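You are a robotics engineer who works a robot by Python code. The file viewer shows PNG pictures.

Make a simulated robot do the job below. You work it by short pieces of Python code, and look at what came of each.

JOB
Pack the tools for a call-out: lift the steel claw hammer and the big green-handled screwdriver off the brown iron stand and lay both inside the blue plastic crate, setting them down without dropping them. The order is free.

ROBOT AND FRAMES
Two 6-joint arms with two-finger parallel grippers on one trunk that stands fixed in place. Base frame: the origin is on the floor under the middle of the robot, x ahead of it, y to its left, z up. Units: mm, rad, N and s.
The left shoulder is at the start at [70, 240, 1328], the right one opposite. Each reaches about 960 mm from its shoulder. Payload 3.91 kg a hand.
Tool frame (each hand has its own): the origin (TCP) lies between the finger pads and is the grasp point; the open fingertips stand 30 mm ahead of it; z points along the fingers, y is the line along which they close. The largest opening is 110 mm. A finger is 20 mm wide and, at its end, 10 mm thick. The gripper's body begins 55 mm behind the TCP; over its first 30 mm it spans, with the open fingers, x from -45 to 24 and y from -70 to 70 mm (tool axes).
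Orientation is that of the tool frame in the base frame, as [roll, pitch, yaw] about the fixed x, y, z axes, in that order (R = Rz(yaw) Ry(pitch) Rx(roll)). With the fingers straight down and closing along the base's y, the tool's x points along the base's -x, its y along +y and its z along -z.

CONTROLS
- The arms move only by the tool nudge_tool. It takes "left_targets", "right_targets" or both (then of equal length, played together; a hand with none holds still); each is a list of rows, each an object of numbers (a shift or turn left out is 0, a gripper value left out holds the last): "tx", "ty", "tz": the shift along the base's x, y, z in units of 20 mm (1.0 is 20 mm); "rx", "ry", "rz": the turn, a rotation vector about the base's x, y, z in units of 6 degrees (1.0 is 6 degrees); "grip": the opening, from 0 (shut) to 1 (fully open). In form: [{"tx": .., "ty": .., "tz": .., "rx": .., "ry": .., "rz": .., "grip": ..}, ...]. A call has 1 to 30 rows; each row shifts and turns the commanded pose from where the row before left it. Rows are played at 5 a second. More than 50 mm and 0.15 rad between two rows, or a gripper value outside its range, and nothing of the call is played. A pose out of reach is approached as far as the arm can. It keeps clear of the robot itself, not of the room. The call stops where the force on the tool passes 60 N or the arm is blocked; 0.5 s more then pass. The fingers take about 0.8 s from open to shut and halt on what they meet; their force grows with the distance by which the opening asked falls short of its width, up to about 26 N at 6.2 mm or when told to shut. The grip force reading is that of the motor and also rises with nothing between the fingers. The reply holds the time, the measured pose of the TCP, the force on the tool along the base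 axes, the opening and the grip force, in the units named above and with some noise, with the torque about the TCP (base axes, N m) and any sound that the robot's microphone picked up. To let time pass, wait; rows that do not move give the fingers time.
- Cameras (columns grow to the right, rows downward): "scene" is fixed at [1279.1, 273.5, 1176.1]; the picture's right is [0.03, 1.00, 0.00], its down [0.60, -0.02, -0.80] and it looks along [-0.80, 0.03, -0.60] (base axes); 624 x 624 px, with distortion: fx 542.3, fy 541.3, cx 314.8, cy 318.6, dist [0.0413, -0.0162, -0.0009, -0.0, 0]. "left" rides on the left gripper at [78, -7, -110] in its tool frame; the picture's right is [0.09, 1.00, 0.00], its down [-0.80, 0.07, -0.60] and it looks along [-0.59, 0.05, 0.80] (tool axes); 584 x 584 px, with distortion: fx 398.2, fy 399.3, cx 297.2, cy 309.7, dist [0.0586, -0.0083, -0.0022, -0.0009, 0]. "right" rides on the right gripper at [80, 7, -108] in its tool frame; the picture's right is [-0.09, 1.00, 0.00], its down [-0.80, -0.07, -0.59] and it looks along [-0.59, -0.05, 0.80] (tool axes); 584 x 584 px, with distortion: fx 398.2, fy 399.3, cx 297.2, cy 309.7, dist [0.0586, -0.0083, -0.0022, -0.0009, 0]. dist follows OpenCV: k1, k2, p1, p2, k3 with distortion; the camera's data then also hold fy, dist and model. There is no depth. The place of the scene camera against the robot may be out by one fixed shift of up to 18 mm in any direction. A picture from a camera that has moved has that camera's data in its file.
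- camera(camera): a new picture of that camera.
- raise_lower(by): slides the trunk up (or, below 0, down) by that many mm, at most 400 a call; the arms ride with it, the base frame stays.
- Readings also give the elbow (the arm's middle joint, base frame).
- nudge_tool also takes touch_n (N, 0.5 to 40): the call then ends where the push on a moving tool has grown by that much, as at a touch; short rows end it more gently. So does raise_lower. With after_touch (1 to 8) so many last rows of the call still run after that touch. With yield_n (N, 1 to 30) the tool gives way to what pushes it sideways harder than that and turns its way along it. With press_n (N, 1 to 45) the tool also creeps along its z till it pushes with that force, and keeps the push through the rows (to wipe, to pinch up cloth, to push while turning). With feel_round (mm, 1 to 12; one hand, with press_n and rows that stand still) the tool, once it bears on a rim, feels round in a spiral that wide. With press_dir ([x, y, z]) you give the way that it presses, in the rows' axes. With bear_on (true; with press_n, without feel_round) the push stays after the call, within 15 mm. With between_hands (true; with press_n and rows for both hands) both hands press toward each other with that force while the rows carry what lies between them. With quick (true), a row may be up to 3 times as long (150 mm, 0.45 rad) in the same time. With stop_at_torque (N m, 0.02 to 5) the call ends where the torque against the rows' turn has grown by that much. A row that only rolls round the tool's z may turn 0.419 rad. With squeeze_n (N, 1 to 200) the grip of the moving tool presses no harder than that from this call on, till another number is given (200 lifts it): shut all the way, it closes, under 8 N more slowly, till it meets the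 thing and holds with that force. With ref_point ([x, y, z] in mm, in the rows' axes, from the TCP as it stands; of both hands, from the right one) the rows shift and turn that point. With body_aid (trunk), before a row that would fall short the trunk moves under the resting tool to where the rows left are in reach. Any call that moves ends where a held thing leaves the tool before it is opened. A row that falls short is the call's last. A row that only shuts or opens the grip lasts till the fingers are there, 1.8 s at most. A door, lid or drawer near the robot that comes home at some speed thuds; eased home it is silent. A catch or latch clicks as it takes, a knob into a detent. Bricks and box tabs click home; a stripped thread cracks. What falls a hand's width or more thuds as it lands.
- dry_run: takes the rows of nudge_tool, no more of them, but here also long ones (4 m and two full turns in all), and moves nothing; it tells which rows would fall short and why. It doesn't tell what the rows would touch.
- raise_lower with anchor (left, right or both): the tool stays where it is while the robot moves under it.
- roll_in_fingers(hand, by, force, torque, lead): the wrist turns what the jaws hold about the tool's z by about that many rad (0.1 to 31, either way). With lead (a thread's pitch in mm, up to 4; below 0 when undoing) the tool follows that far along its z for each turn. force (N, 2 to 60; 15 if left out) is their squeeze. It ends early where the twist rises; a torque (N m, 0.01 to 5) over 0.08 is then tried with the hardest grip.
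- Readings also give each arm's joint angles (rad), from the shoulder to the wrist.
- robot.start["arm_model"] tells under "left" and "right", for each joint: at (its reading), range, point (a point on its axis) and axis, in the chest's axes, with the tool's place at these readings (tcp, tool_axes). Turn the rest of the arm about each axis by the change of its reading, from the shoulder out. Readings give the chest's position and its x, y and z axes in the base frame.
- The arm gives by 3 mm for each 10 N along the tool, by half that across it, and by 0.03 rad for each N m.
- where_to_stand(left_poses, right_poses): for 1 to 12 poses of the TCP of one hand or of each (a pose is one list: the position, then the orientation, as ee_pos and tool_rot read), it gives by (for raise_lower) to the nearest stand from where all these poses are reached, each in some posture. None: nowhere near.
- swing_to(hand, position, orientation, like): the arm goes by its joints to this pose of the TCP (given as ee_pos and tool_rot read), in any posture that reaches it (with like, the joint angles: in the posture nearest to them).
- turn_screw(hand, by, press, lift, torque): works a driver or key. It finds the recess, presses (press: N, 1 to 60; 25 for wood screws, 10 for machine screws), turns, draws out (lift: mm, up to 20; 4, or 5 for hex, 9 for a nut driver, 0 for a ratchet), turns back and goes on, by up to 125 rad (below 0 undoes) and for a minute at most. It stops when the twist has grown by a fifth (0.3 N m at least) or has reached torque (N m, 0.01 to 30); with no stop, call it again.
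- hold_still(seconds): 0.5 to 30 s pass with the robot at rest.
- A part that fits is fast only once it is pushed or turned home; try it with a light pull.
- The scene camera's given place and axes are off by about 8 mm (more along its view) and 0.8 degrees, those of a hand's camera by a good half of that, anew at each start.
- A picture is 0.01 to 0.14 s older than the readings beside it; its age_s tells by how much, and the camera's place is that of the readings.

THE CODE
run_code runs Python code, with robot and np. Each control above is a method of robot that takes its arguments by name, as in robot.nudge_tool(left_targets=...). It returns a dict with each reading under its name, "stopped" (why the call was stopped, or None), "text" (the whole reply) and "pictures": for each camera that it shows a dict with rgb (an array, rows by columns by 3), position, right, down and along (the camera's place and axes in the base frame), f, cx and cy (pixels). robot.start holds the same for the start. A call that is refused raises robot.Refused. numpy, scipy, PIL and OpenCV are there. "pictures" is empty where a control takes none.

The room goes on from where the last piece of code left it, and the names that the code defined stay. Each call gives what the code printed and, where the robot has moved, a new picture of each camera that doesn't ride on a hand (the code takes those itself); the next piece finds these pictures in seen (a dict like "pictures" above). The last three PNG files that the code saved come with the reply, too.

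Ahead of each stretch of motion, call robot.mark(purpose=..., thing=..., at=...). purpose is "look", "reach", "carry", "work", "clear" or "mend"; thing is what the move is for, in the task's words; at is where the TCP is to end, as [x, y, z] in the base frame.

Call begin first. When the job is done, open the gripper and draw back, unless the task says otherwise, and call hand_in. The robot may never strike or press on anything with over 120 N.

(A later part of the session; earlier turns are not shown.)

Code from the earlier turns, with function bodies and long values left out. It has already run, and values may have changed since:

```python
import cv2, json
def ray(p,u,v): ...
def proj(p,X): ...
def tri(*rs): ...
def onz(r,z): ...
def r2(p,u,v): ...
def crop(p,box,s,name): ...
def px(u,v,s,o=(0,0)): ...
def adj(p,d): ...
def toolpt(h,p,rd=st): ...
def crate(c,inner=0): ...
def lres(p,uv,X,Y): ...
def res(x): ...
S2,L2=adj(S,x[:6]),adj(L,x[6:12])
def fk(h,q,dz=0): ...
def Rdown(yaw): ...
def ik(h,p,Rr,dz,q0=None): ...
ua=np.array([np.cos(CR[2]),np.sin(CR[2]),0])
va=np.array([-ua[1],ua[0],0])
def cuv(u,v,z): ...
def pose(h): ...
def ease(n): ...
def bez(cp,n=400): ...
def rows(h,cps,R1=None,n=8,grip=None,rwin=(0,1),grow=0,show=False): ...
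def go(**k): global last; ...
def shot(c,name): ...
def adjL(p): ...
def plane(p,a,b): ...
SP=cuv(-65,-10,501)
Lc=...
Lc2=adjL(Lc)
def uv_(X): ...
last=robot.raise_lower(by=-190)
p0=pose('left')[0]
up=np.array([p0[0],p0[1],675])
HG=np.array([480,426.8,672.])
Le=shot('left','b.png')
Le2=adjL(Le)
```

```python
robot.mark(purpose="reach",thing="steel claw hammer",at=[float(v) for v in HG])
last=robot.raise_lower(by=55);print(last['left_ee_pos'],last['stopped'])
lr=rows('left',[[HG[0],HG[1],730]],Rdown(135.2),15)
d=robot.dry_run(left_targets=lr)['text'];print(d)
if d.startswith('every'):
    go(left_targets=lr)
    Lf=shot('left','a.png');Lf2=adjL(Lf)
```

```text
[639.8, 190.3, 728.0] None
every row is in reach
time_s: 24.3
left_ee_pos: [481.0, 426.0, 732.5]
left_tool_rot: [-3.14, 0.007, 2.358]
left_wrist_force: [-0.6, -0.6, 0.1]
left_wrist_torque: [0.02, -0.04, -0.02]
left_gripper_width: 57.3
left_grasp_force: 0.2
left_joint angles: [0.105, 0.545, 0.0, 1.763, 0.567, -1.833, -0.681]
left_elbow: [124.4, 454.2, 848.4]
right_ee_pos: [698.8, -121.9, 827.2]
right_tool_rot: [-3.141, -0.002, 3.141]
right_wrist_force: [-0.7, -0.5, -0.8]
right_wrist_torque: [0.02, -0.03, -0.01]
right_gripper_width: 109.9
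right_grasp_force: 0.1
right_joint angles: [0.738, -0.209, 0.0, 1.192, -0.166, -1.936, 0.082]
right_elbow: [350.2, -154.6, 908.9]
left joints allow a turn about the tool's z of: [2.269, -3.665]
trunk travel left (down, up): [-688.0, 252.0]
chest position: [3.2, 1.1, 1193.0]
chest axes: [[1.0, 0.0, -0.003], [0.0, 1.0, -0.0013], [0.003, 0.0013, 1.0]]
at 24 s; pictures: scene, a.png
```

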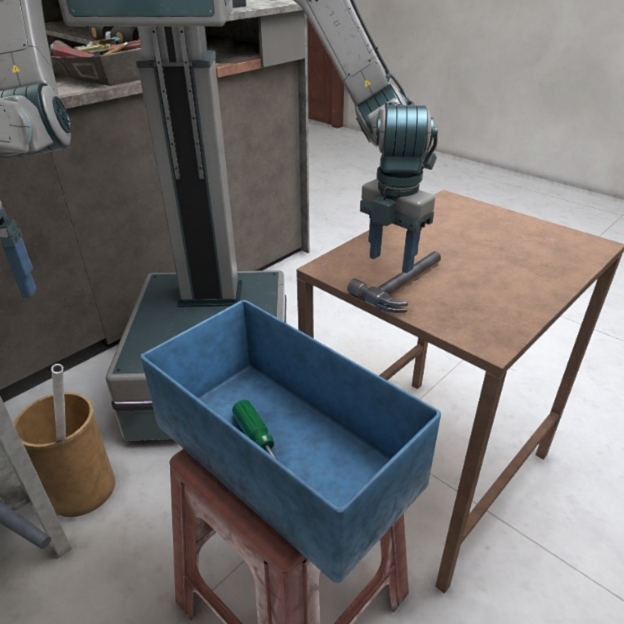

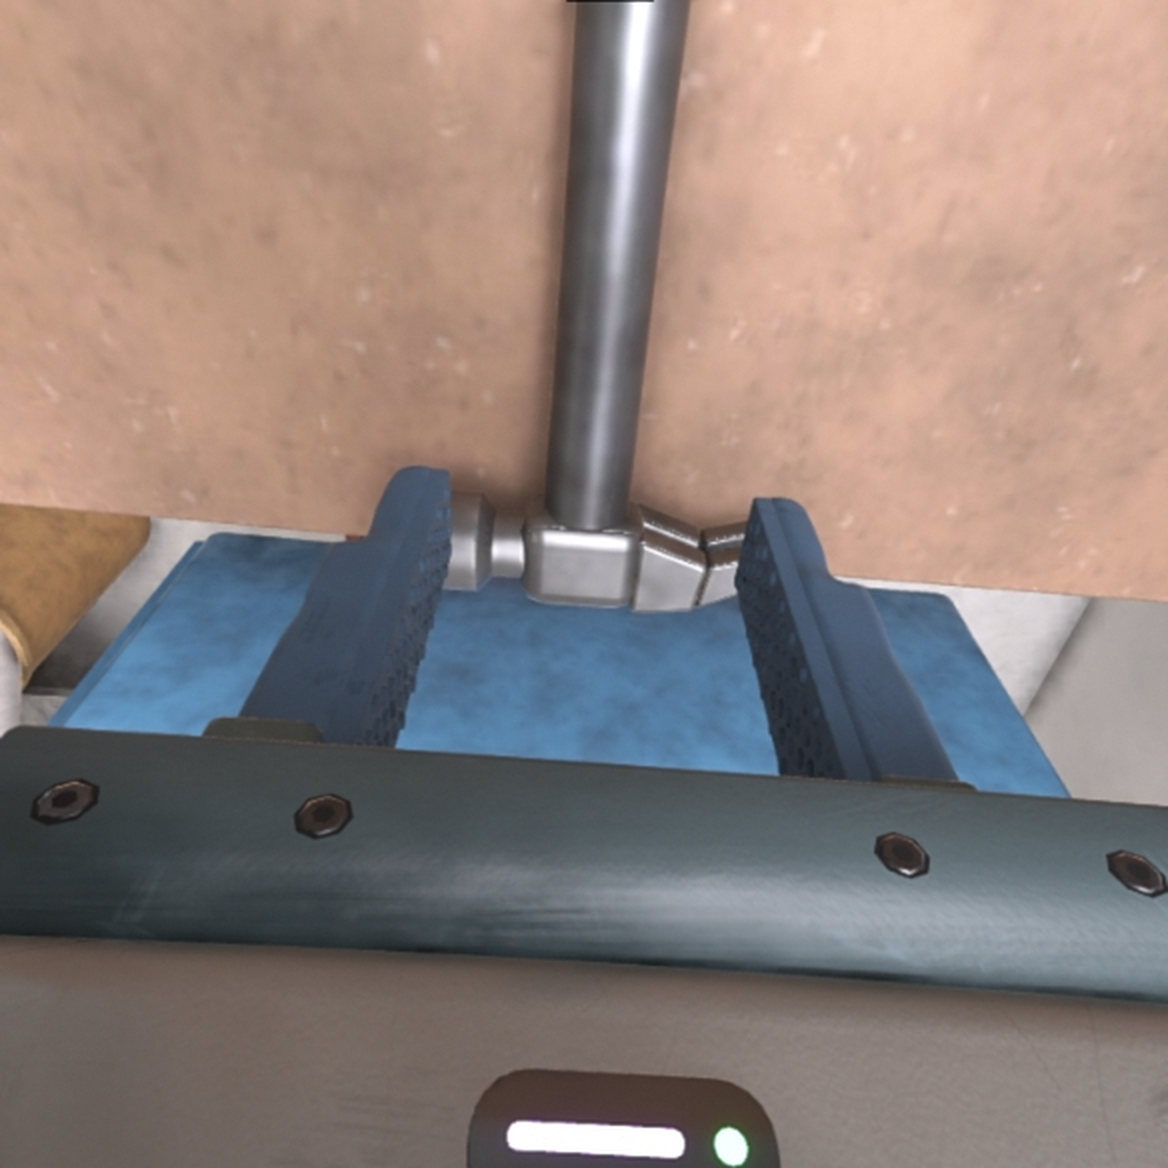

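```python
for n,uv in dict(l1=(576,5),r1=(690,5),l2=(546,495),r2=(631,500)).items(): print(n,onz(r2(Lf2,*uv),651))
print('claw knee',tri(r2(Lf2,705,570),ray(L2,*px(752,693,4,(0,90)))),tri(r2(Lf2,698,606),ray(L2,*px(706,722,4,(0,90)))))
print('eye corner',tri(r2(Lf2,641,541),ray(L2,*px(706,622,4,(0,90)))))
# stand edge from two hand views and the scene view
o,n=plane(Lf2,(0,502),(1166,601))
for cam,uv in[(L2,(629,750)),(L2,(100,289)),(S2,(1003,738)),(S2,(594,541))]:
    a,d=r2(cam,*uv);print(a+d*((o-a)@n)/(d@n))
for n,uv,z in[('butt',(617,103),483),('front',(589,430),483),('tip',(565,690),480)]:print(n,uv_(onz(r2(Le2,*uv),z)))
```

```text
l1 [418.5 473.4 651. ]
r1 [432.  489.4 651. ]
l2 [488.9 402.3 651. ]
r2 [504.4 418.8 651. ]
claw knee (array([468.3, 454.3, 759.7]), [1.0, 1.0]) (array([524. , 422.7, 680.6]), [0.6, 0.6])
eye corner (array([505. , 420.9, 670.6]), [1.3, 1.3])
[479.7  537.12 840.16]
[419.75 355.42 703.3 ]
[685.16 564.37 640.48]
[390.33 267.55 637.59]
butt [-118.8    6.9]
front [-16.6 -23.6]
tip [118.  -64.3]
at 24 s; pictures: none, as the robot has not moved
```

```python
HG=np.array([481,426,672.])
robot.mark(purpose="reach",thing="steel claw hammer",at=[float(v) for v in HG])
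lr=rows('left',[[481.5,425.6,673.5]],None,6)
go(left_targets=lr+[dict(grip=0)])
Lg=shot('left','a.png');rdG=last
```

```text
time_s: 27.0
left_ee_pos: [480.9, 426.4, 673.2]
left_tool_rot: [-3.138, 0.001, 2.358]
left_wrist_force: [-1.6, -0.8, 0.8]
left_wrist_torque: [0.11, 0.08, 0.07]
left_gripper_width: 22.1
left_grasp_force: 25.9
left_joint angles: [0.084, 0.476, 0.0, 1.637, 0.483, -1.714, -0.752]
left_elbow: [122.2, 427.8, 830.4]
right_ee_pos: [698.6, -122.1, 827.3]
right_tool_rot: [-3.141, -0.002, 3.141]
right_wrist_force: [-0.5, 0.2, -0.7]
right_wrist_torque: [0.02, 0.01, 0.01]
right_gripper_width: 109.9
right_grasp_force: 0.1
right_joint angles: [0.738, -0.209, 0.0, 1.192, -0.166, -1.936, 0.082]
right_elbow: [350.2, -154.6, 908.9]
left joints allow a turn about the tool's z of: [2.094, -3.665]
trunk travel left (down, up): [-688.0, 252.0]
chest position: [2.9, 0.6, 1193.0]
chest axes: [[1.0, 0.0, -0.0027], [0.0, 1.0, -0.0008], [0.0027, 0.0008, 1.0]]
at 27 s; pictures: scene, a.png
```

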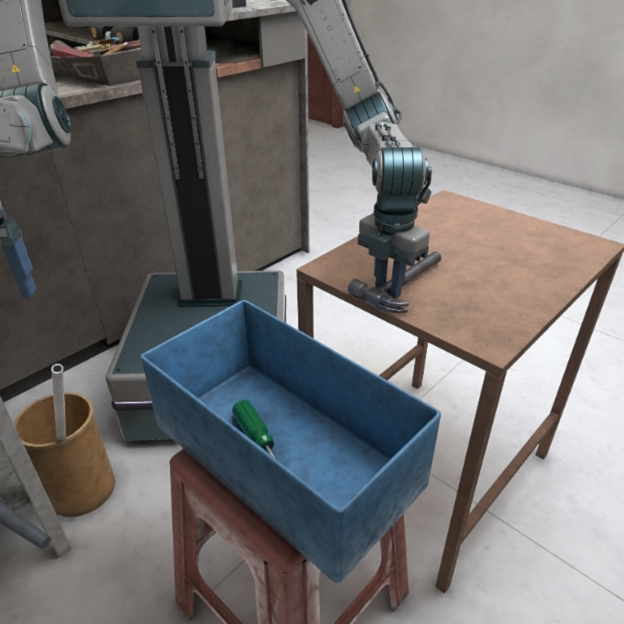

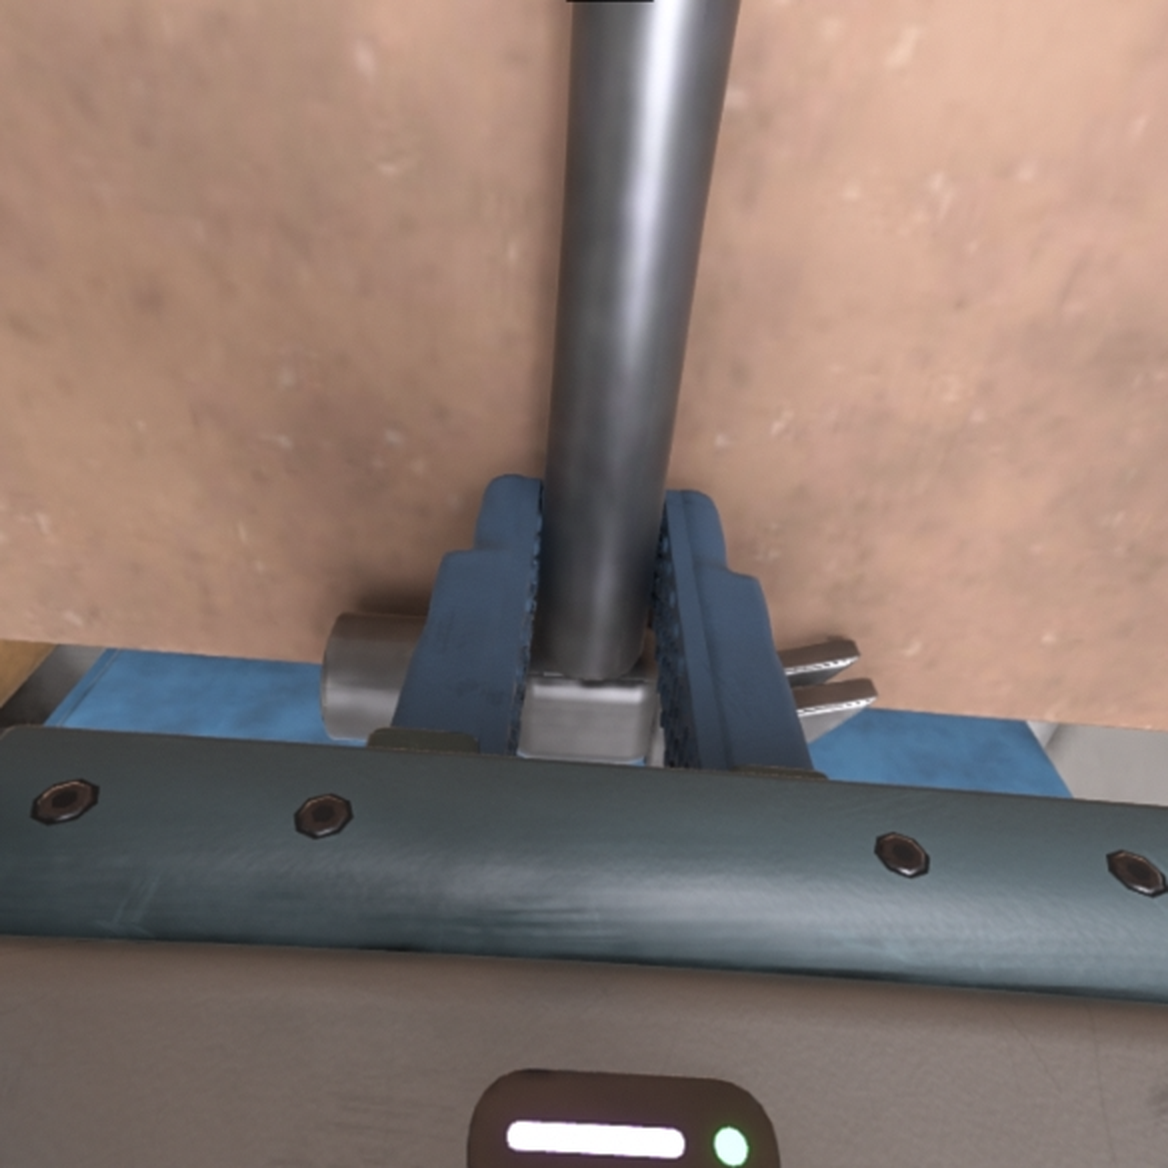

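```python
HP=cuv(88,15,499.5)
robot.mark(purpose="carry",thing="steel claw hammer",at=[float(v) for v in HP])
p0=pose('left')[0]
go(left_targets=rows('left',[p0+[0,0,28]],None,4))
Lh=shot('left','b.png')
def shiftof(A,B,box):
    g=lambda p:cv2.cvtColor(p['rgb'],cv2.COLOR_RGB2GRAY)
    x0,y0,x1,y1=box;m=cv2.matchTemplate(g(B)[y0-15:y1+15,x0-15:x1+15],g(A)[y0:y1,x0:x1],cv2.TM_CCOEFF_NORMED)
    _,v,_,l=cv2.minMaxLoc(m);return np.array(l)-15,v
s,v=shiftof(Lg,Lh,(270,325,320,372));print('slip px',s,v)
if not last['stopped'] and np.abs(s).max()<=2 and v>.7:
    p1=pose('left')[0]
    lr=rows('left',[p1+[30,-14,22],[HP[0]-40,HP[1]+18,715],[HP[0],HP[1],688]],Rdown(215),18,show=True)
    d=robot.dry_run(left_targets=lr)['text'];print(d)
    if d.startswith('every'):
        go(left_targets=lr)
        Li=shot('left','a.png');Li2=adjL(Li);print(shiftof(Lg,Li,(270,325,320,372)))
```

```text
time_s: 28.2
left_ee_pos: [481.7, 424.7, 700.8]
left_tool_rot: [-3.137, 0.006, 2.359]
left_wrist_force: [0.2, 0.2, -5.3]
left_wrist_torque: [-0.08, -0.11, -0.02]
left_gripper_width: 22.1
left_grasp_force: 25.8
left_joint angles: [0.089, 0.508, 0.0, 1.703, 0.524, -1.768, -0.717]
left_elbow: [120.1, 440.8, 837.4]
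right_ee_pos: [699.2, -121.8, 827.5]
right_tool_rot: [-3.141, -0.002, 3.141]
right_wrist_force: [0.3, 0.4, -0.5]
right_wrist_torque: [0.01, 0.01, -0.03]
right_gripper_width: 109.9
right_grasp_force: 0.2
right_joint angles: [0.737, -0.209, 0.0, 1.194, -0.166, -1.936, 0.08]
right_elbow: [350.2, -154.6, 908.9]
left joints allow a turn about the tool's z of: [2.269, -3.665]
trunk travel left (down, up): [-688.0, 252.0]
chest position: [4.0, 2.8, 1191.4]
chest axes: [[1.0, 0.0, -0.0035], [0.0, 1.0, -0.0018], [0.0035, 0.0018, 1.0]]
slip px [0 0] 0.9988272190093994
[[482. 425. 701.   0.]
 [483. 424. 702.   1.]
 [489. 422. 704.   2.]
 [497. 418. 707.   5.]
 [510. 412. 710.   9.]
 [525. 405. 712.  14.]
 [544. 397. 713.  20.]
 [564. 388. 714.  26.]
 [585. 379. 713.  33.]
 [607. 369. 713.  40.]
 [629. 360. 711.  47.]
 [650. 351. 709.  54.]
 [670. 342. 706.  60.]
 [688. 334. 703.  66.]
 [703. 327. 699.  71.]
 [716. 322. 695.  74.]
 [724. 318. 692.  77.]
 [729. 316. 689.  79.]
 [731. 315. 688.  80.]]
every row is in reach
time_s: 33.0
left_ee_pos: [730.1, 316.4, 687.4]
left_tool_rot: [3.136, -0.001, -2.537]
left_wrist_force: [0.8, -0.1, -5.4]
left_wrist_torque: [0.09, -0.11, -0.03]
left_gripper_width: 22.1
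left_grasp_force: 26.3
left_joint angles: [0.777, 0.11, 0.0, 0.752, 0.073, -1.531, 0.525]
left_elbow: [370.2, 284.0, 912.4]
right_ee_pos: [699.5, -122.2, 827.2]
right_tool_rot: [-3.141, -0.004, 3.141]
right_wrist_force: [-0.7, 0.2, 0.1]
right_wrist_torque: [0.02, 0.0, -0.02]
right_gripper_width: 109.9
right_grasp_force: 0.1
right_joint angles: [0.735, -0.211, 0.0, 1.199, -0.168, -1.937, 0.08]
right_elbow: [354.1, -153.1, 907.6]
left joints allow a turn about the tool's z of: [3.491, -2.443]
trunk travel left (down, up): [-688.0, 252.0]
chest position: [5.9, 0.3, 1192.2]
chest axes: [[1.0, 0.0, -0.0047], [0.0, 1.0, -0.001], [0.0047, 0.001, 1.0]]
(array([1, 0]), 0.9580177068710327)
at 33 s; pictures: scene, b.png, a.png
```

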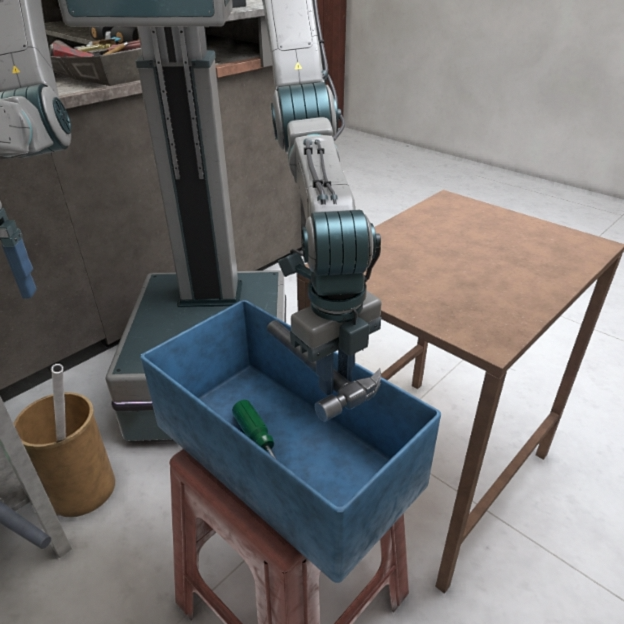

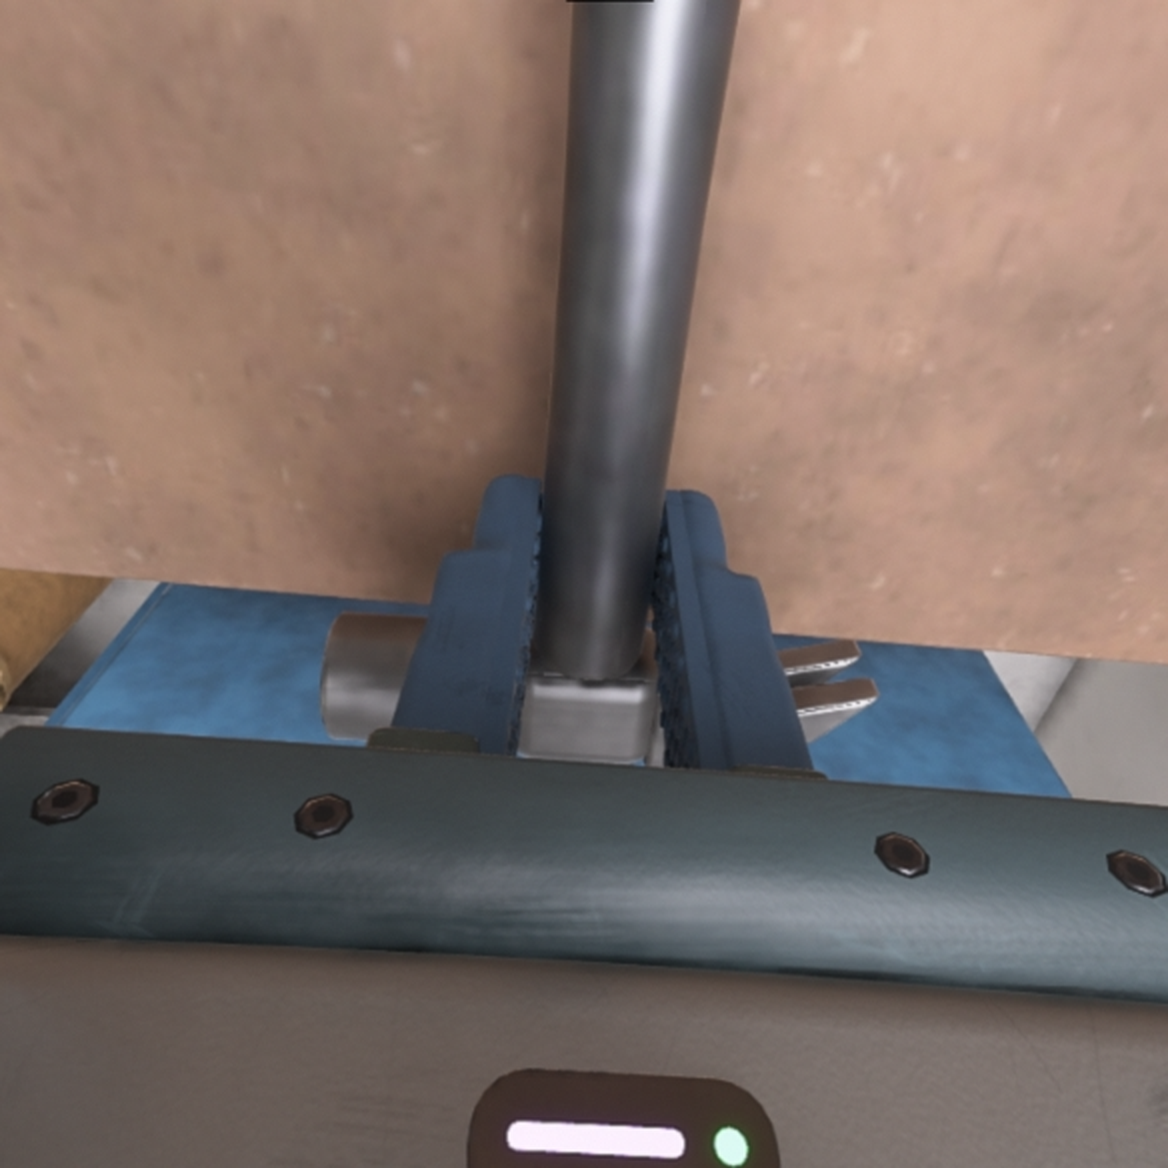

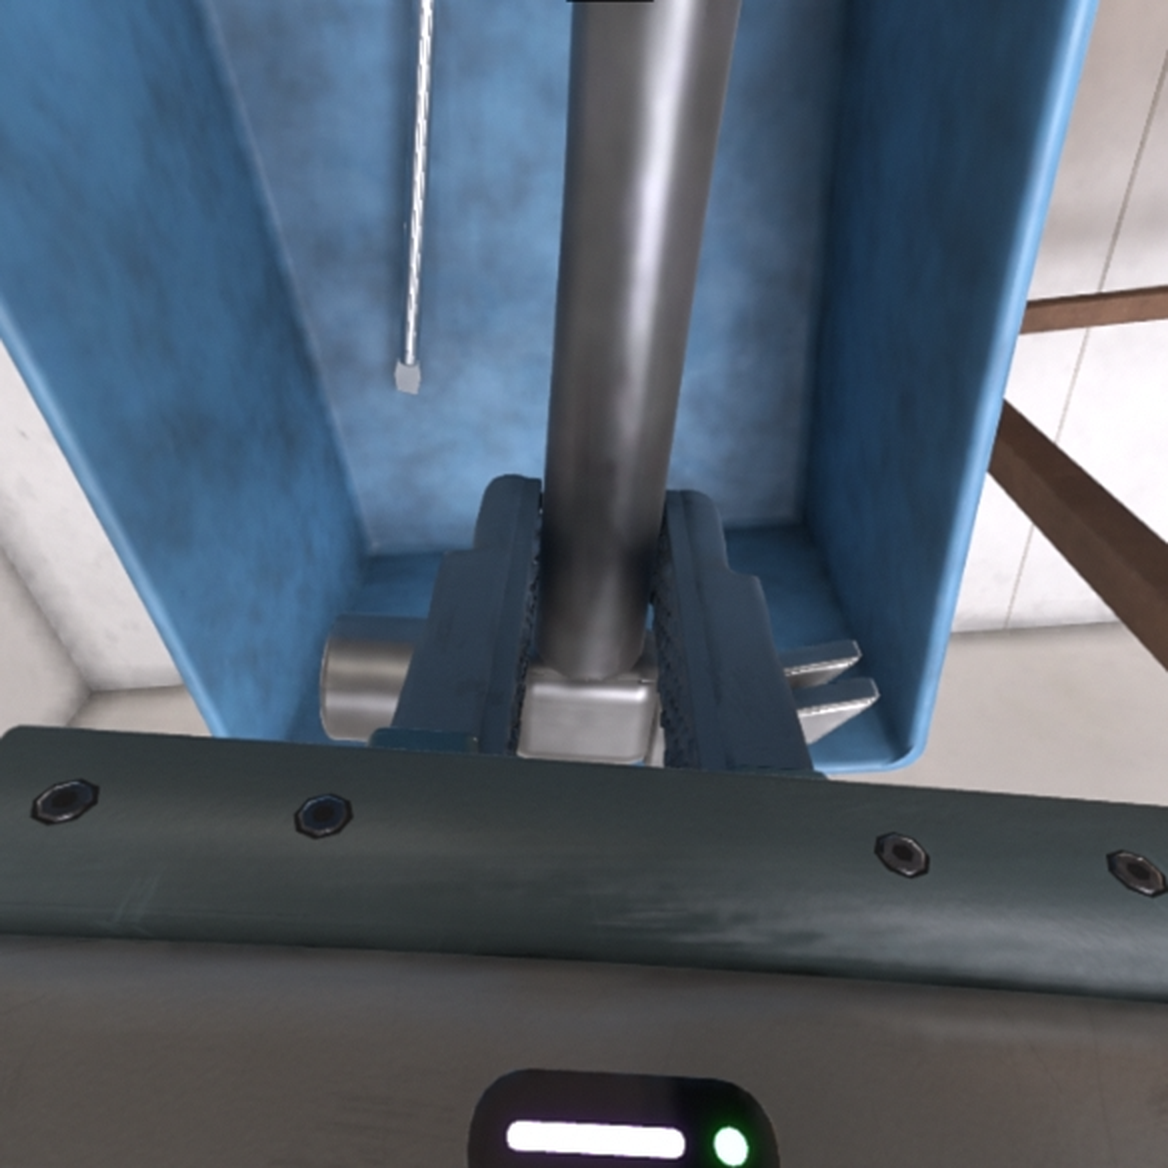

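```python
z=last['left_ee_pos'][2]
tip=uv_(onz(r2(Li2,408,392),477));face=uv_(onz(r2(Li2,322,680),z-20));claw=uv_(onz(r2(Li2,878,695),z-10));wall=uv_(onz(r2(Li2,1010,290),618))
print(tip,face,claw,wall,uv_(toolpt('left',[150,0,0],last)),uv_(toolpt('left',[24,64,0],last)))
if face[1]-tip[1]>12 and wall[1]-claw[1]>15:
    robot.mark(purpose="carry",thing="steel claw hammer",at=[float(v) for v in HP])
    last=robot.raise_lower(by=-162);print(last['text'])
    if not last['stopped'] and last['left_wrist_force'][2]<-3:
        go(left_targets=[dict(tz=-.3)]*2+[dict(tz=-.12)]*10,touch_n=5)
    Lj=shot('left','a.png')
```

```text
[123.  -66.1] [114.9 -45.8] [120.3  67.6] [ 63.7 103.6] [-59.2  44. ] [76.4 83.9]
time_s: 35.5
left_ee_pos: [729.8, 316.1, 527.0]
left_tool_rot: [3.136, -0.001, -2.537]
left_wrist_force: [0.4, -0.6, -5.2]
left_wrist_torque: [0.09, -0.07, 0.01]
left_gripper_width: 22.1
left_grasp_force: 26.3
left_joint angles: [0.777, 0.11, 0.0, 0.757, 0.073, -1.538, 0.525]
left_elbow: [371.7, 283.9, 753.7]
right_ee_pos: [700.1, -121.4, 665.7]
right_tool_rot: [-3.141, -0.002, 3.141]
right_wrist_force: [-0.1, 0.8, 0.6]
right_wrist_torque: [-0.01, 0.02, 0.0]
right_gripper_width: 109.9
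right_grasp_force: 0.0
right_joint angles: [0.738, -0.211, 0.0, 1.196, -0.168, -1.939, 0.08]
right_elbow: [355.9, -155.6, 746.4]
trunk travel left (down, up): [-526.0, 414.0]
chest position: [4.3, 1.0, 1029.7]
chest axes: [[1.0, 0.0, -0.0044], [0.0, 1.0, -0.0009], [0.0044, 0.0009, 1.0]]
time_s: 38.4
left_ee_pos: [731.1, 315.3, 500.8]
left_tool_rot: [3.139, 0.0, -2.537]
left_wrist_force: [0.6, -0.4, -2.9]
left_wrist_torque: [0.03, -0.18, -0.05]
left_gripper_width: 22.1
left_grasp_force: 25.9
left_joint angles: [0.796, 0.106, 0.0, 0.642, 0.072, -1.438, 0.52]
left_elbow: [376.3, 286.6, 757.9]
right_ee_pos: [699.3, -122.2, 665.1]
right_tool_rot: [-3.141, -0.002, 3.141]
right_wrist_force: [0.6, -0.1, -0.4]
right_wrist_torque: [-0.01, 0.0, -0.02]
right_gripper_width: 109.9
right_grasp_force: 0.0
right_joint angles: [0.738, -0.211, 0.0, 1.194, -0.168, -1.937, 0.082]
right_elbow: [355.9, -155.6, 746.4]
left joints allow a turn about the tool's z of: [3.491, -2.443]
trunk travel left (down, up): [-525.0, 415.0]
chest position: [4.1, 0.8, 1029.6]
chest axes: [[1.0, -0.0001, -0.0042], [0.0001, 1.0, -0.0007], [0.0042, 0.0007, 1.0]]
stopped in row 11 (left hand): the force on the tool changed by as much as was asked; the commanded pose now lies on the row's line, as far along as the tool got
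at 38 s; pictures: scene, a.png
```

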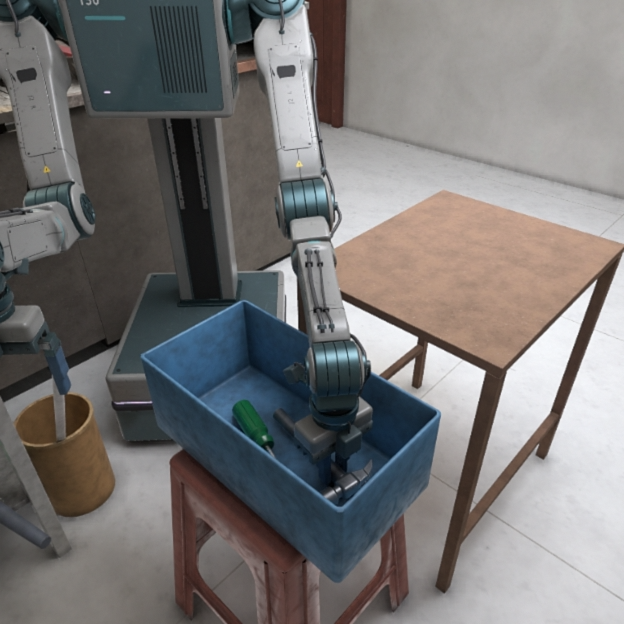

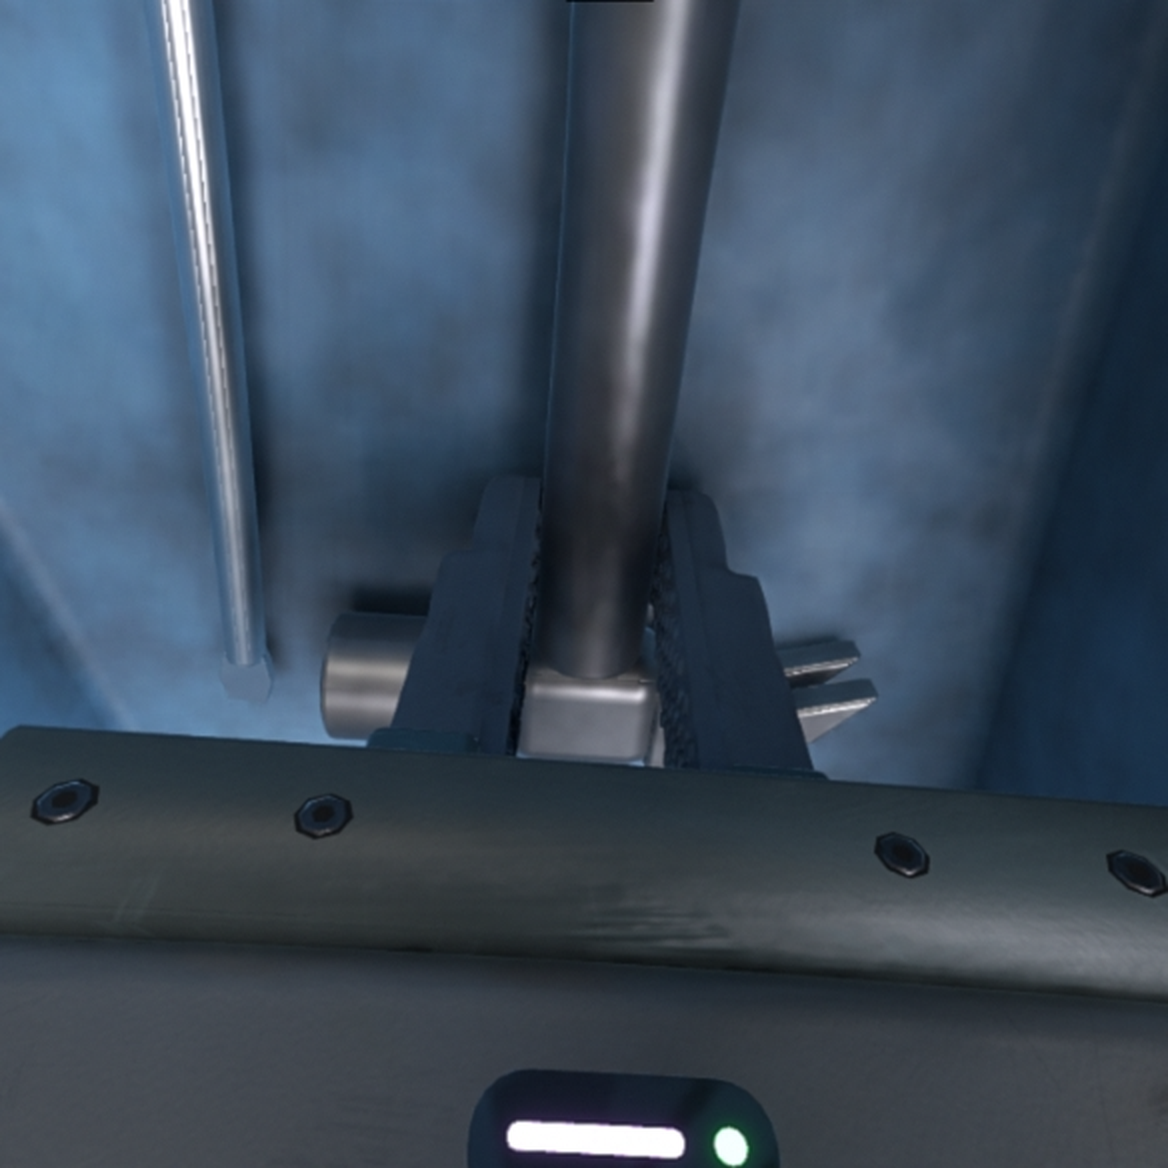

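```python
p0=pose('left')[0]
robot.mark(purpose="clear",thing="steel claw hammer",at=[float(p0[0]),float(p0[1]),float(p0[2]+280)])
go(left_targets=[dict(grip=.48)])
last=robot.raise_lower(by=280);print(last['text'])
Lk=shot('left','a.png')
Sk=robot.camera(camera='scene')['pictures']['scene'];crop(Sk,(130,285,450,600),4,'b.png')
```

```text
time_s: 39.3
left_ee_pos: [730.7, 315.0, 500.2]
left_tool_rot: [3.139, 0.0, -2.537]
left_wrist_force: [-0.4, -0.5, 0.5]
left_mean force: [0.28, -0.17, -0.94]
left_wrist_torque: [-0.02, 0.0, 0.01]
left_gripper_width: 53.0
left_grasp_force: 0.0
left_joint angles: [0.794, 0.105, 0.0, 0.648, 0.072, -1.442, 0.52]
left_elbow: [376.3, 286.6, 757.9]
right_ee_pos: [699.2, -121.9, 665.0]
right_tool_rot: [-3.141, -0.002, -3.14]
right_wrist_force: [0.1, 0.4, -0.1]
right_mean force: [-0.35, -0.04, -0.15]
right_wrist_torque: [-0.02, -0.02, 0.01]
right_gripper_width: 109.9
right_grasp_force: 0.0
right_joint angles: [0.738, -0.211, 0.0, 1.192, -0.168, -1.936, 0.082]
right_elbow: [355.9, -155.6, 746.4]
left joints allow a turn about the tool's z of: [3.491, -2.443]
trunk travel left (down, up): [-525.0, 415.0]
chest position: [3.9, 0.8, 1029.7]
chest axes: [[1.0, 0.0, -0.004], [0.0, 1.0, -0.0007], [0.004, 0.0007, 1.0]]
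time_s: 43.2
left_ee_pos: [730.9, 316.0, 777.8]
left_tool_rot: [3.138, -0.003, -2.531]
left_wrist_force: [0.6, 0.5, 0.5]
left_wrist_torque: [0.01, -0.02, -0.03]
left_gripper_width: 53.0
left_grasp_force: 0.0
left_joint angles: [0.796, 0.106, 0.0, 0.641, 0.073, -1.44, 0.525]
left_elbow: [375.1, 282.9, 1041.4]
right_ee_pos: [699.7, -121.8, 945.1]
right_tool_rot: [-3.141, -0.002, 3.141]
right_wrist_force: [-0.3, -0.1, -0.7]
right_wrist_torque: [0.02, 0.0, -0.03]
right_gripper_width: 109.9
right_grasp_force: 0.2
right_joint angles: [0.737, -0.211, 0.0, 1.194, -0.168, -1.936, 0.08]
right_elbow: [356.6, -153.0, 1025.8]
trunk travel left (down, up): [-805.0, 135.0]
chest position: [4.4, 1.0, 1310.1]
chest axes: [[1.0, 0.0, -0.0041], [0.0, 1.0, -0.0006], [0.0041, 0.0006, 1.0]]
at 43 s; pictures: scene, a.png, b.png
```

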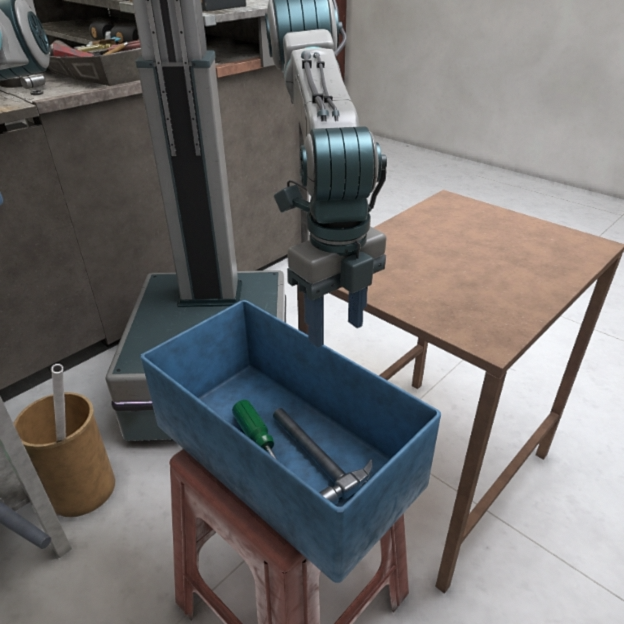

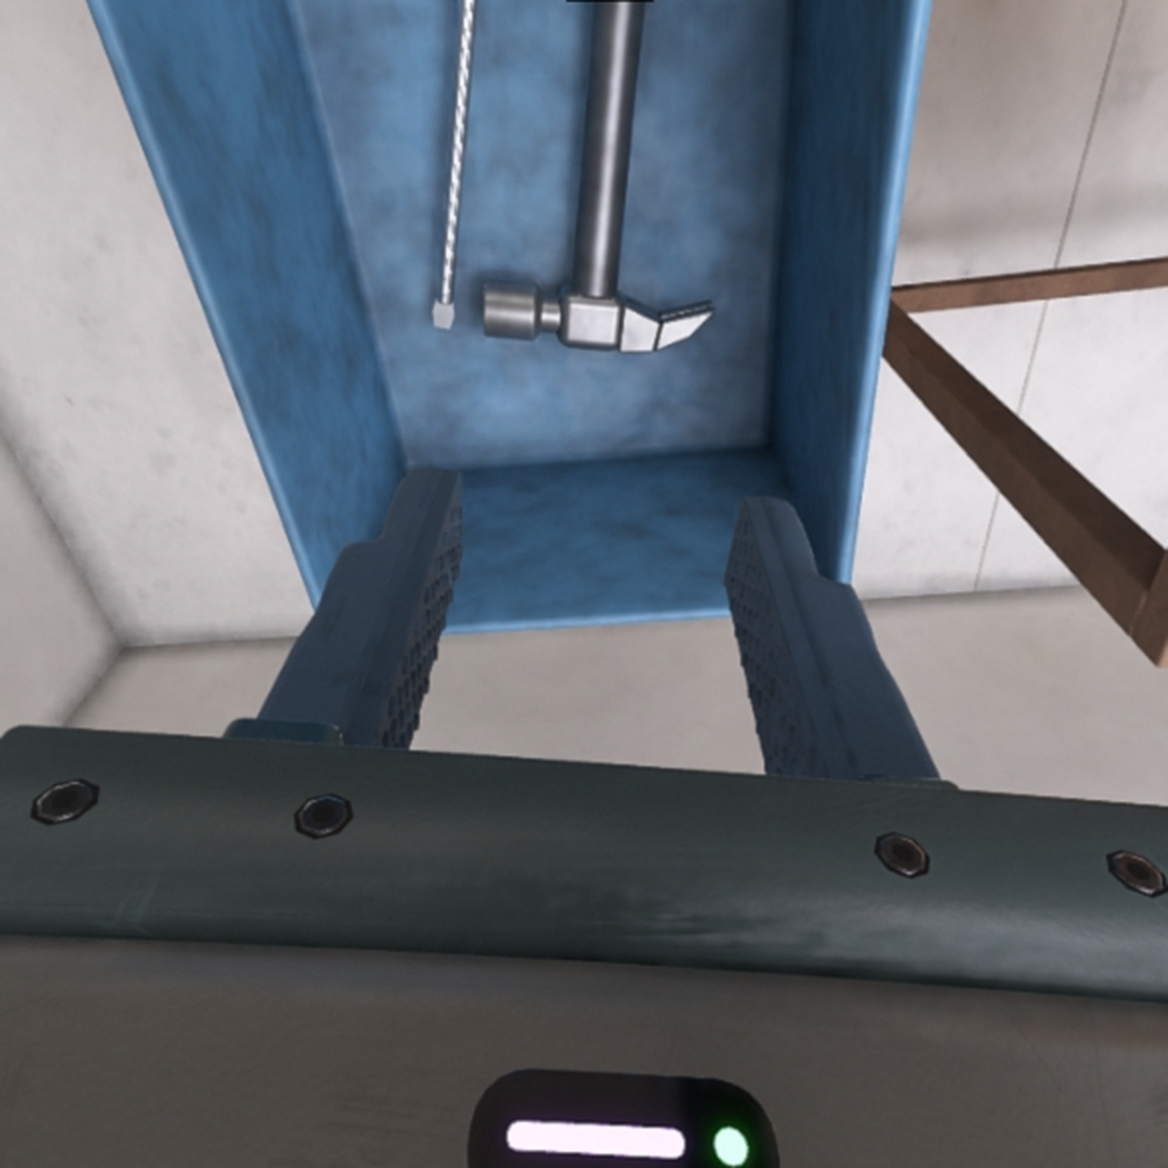

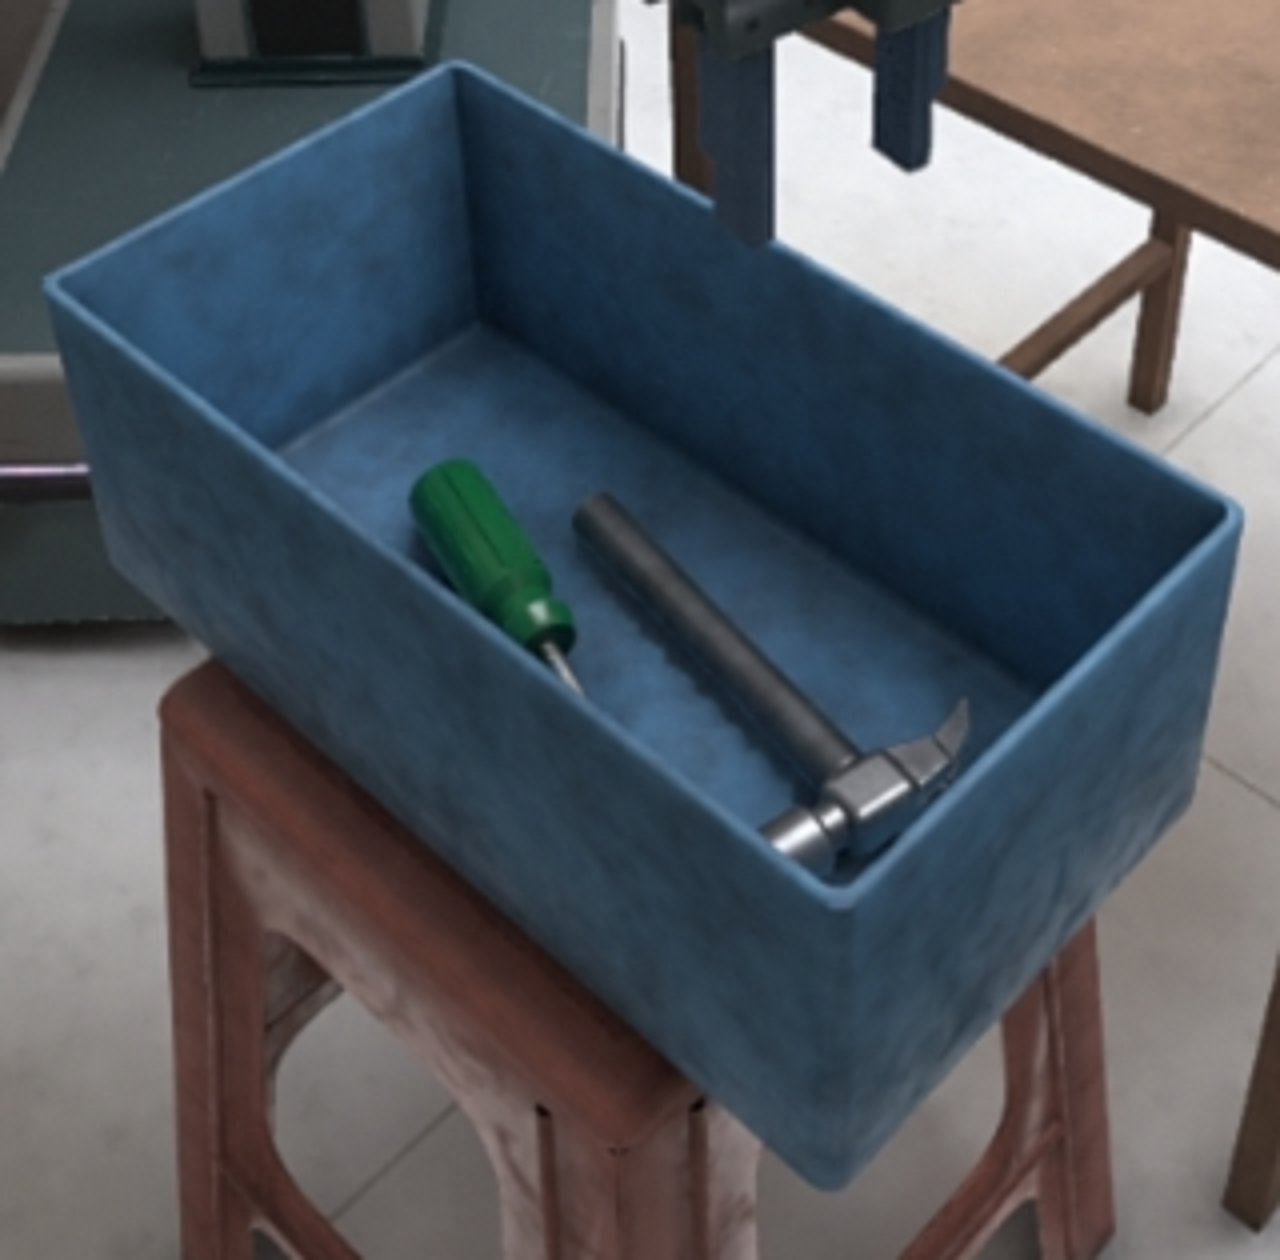

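Request:
hand_in()

```text
Handed in.
```

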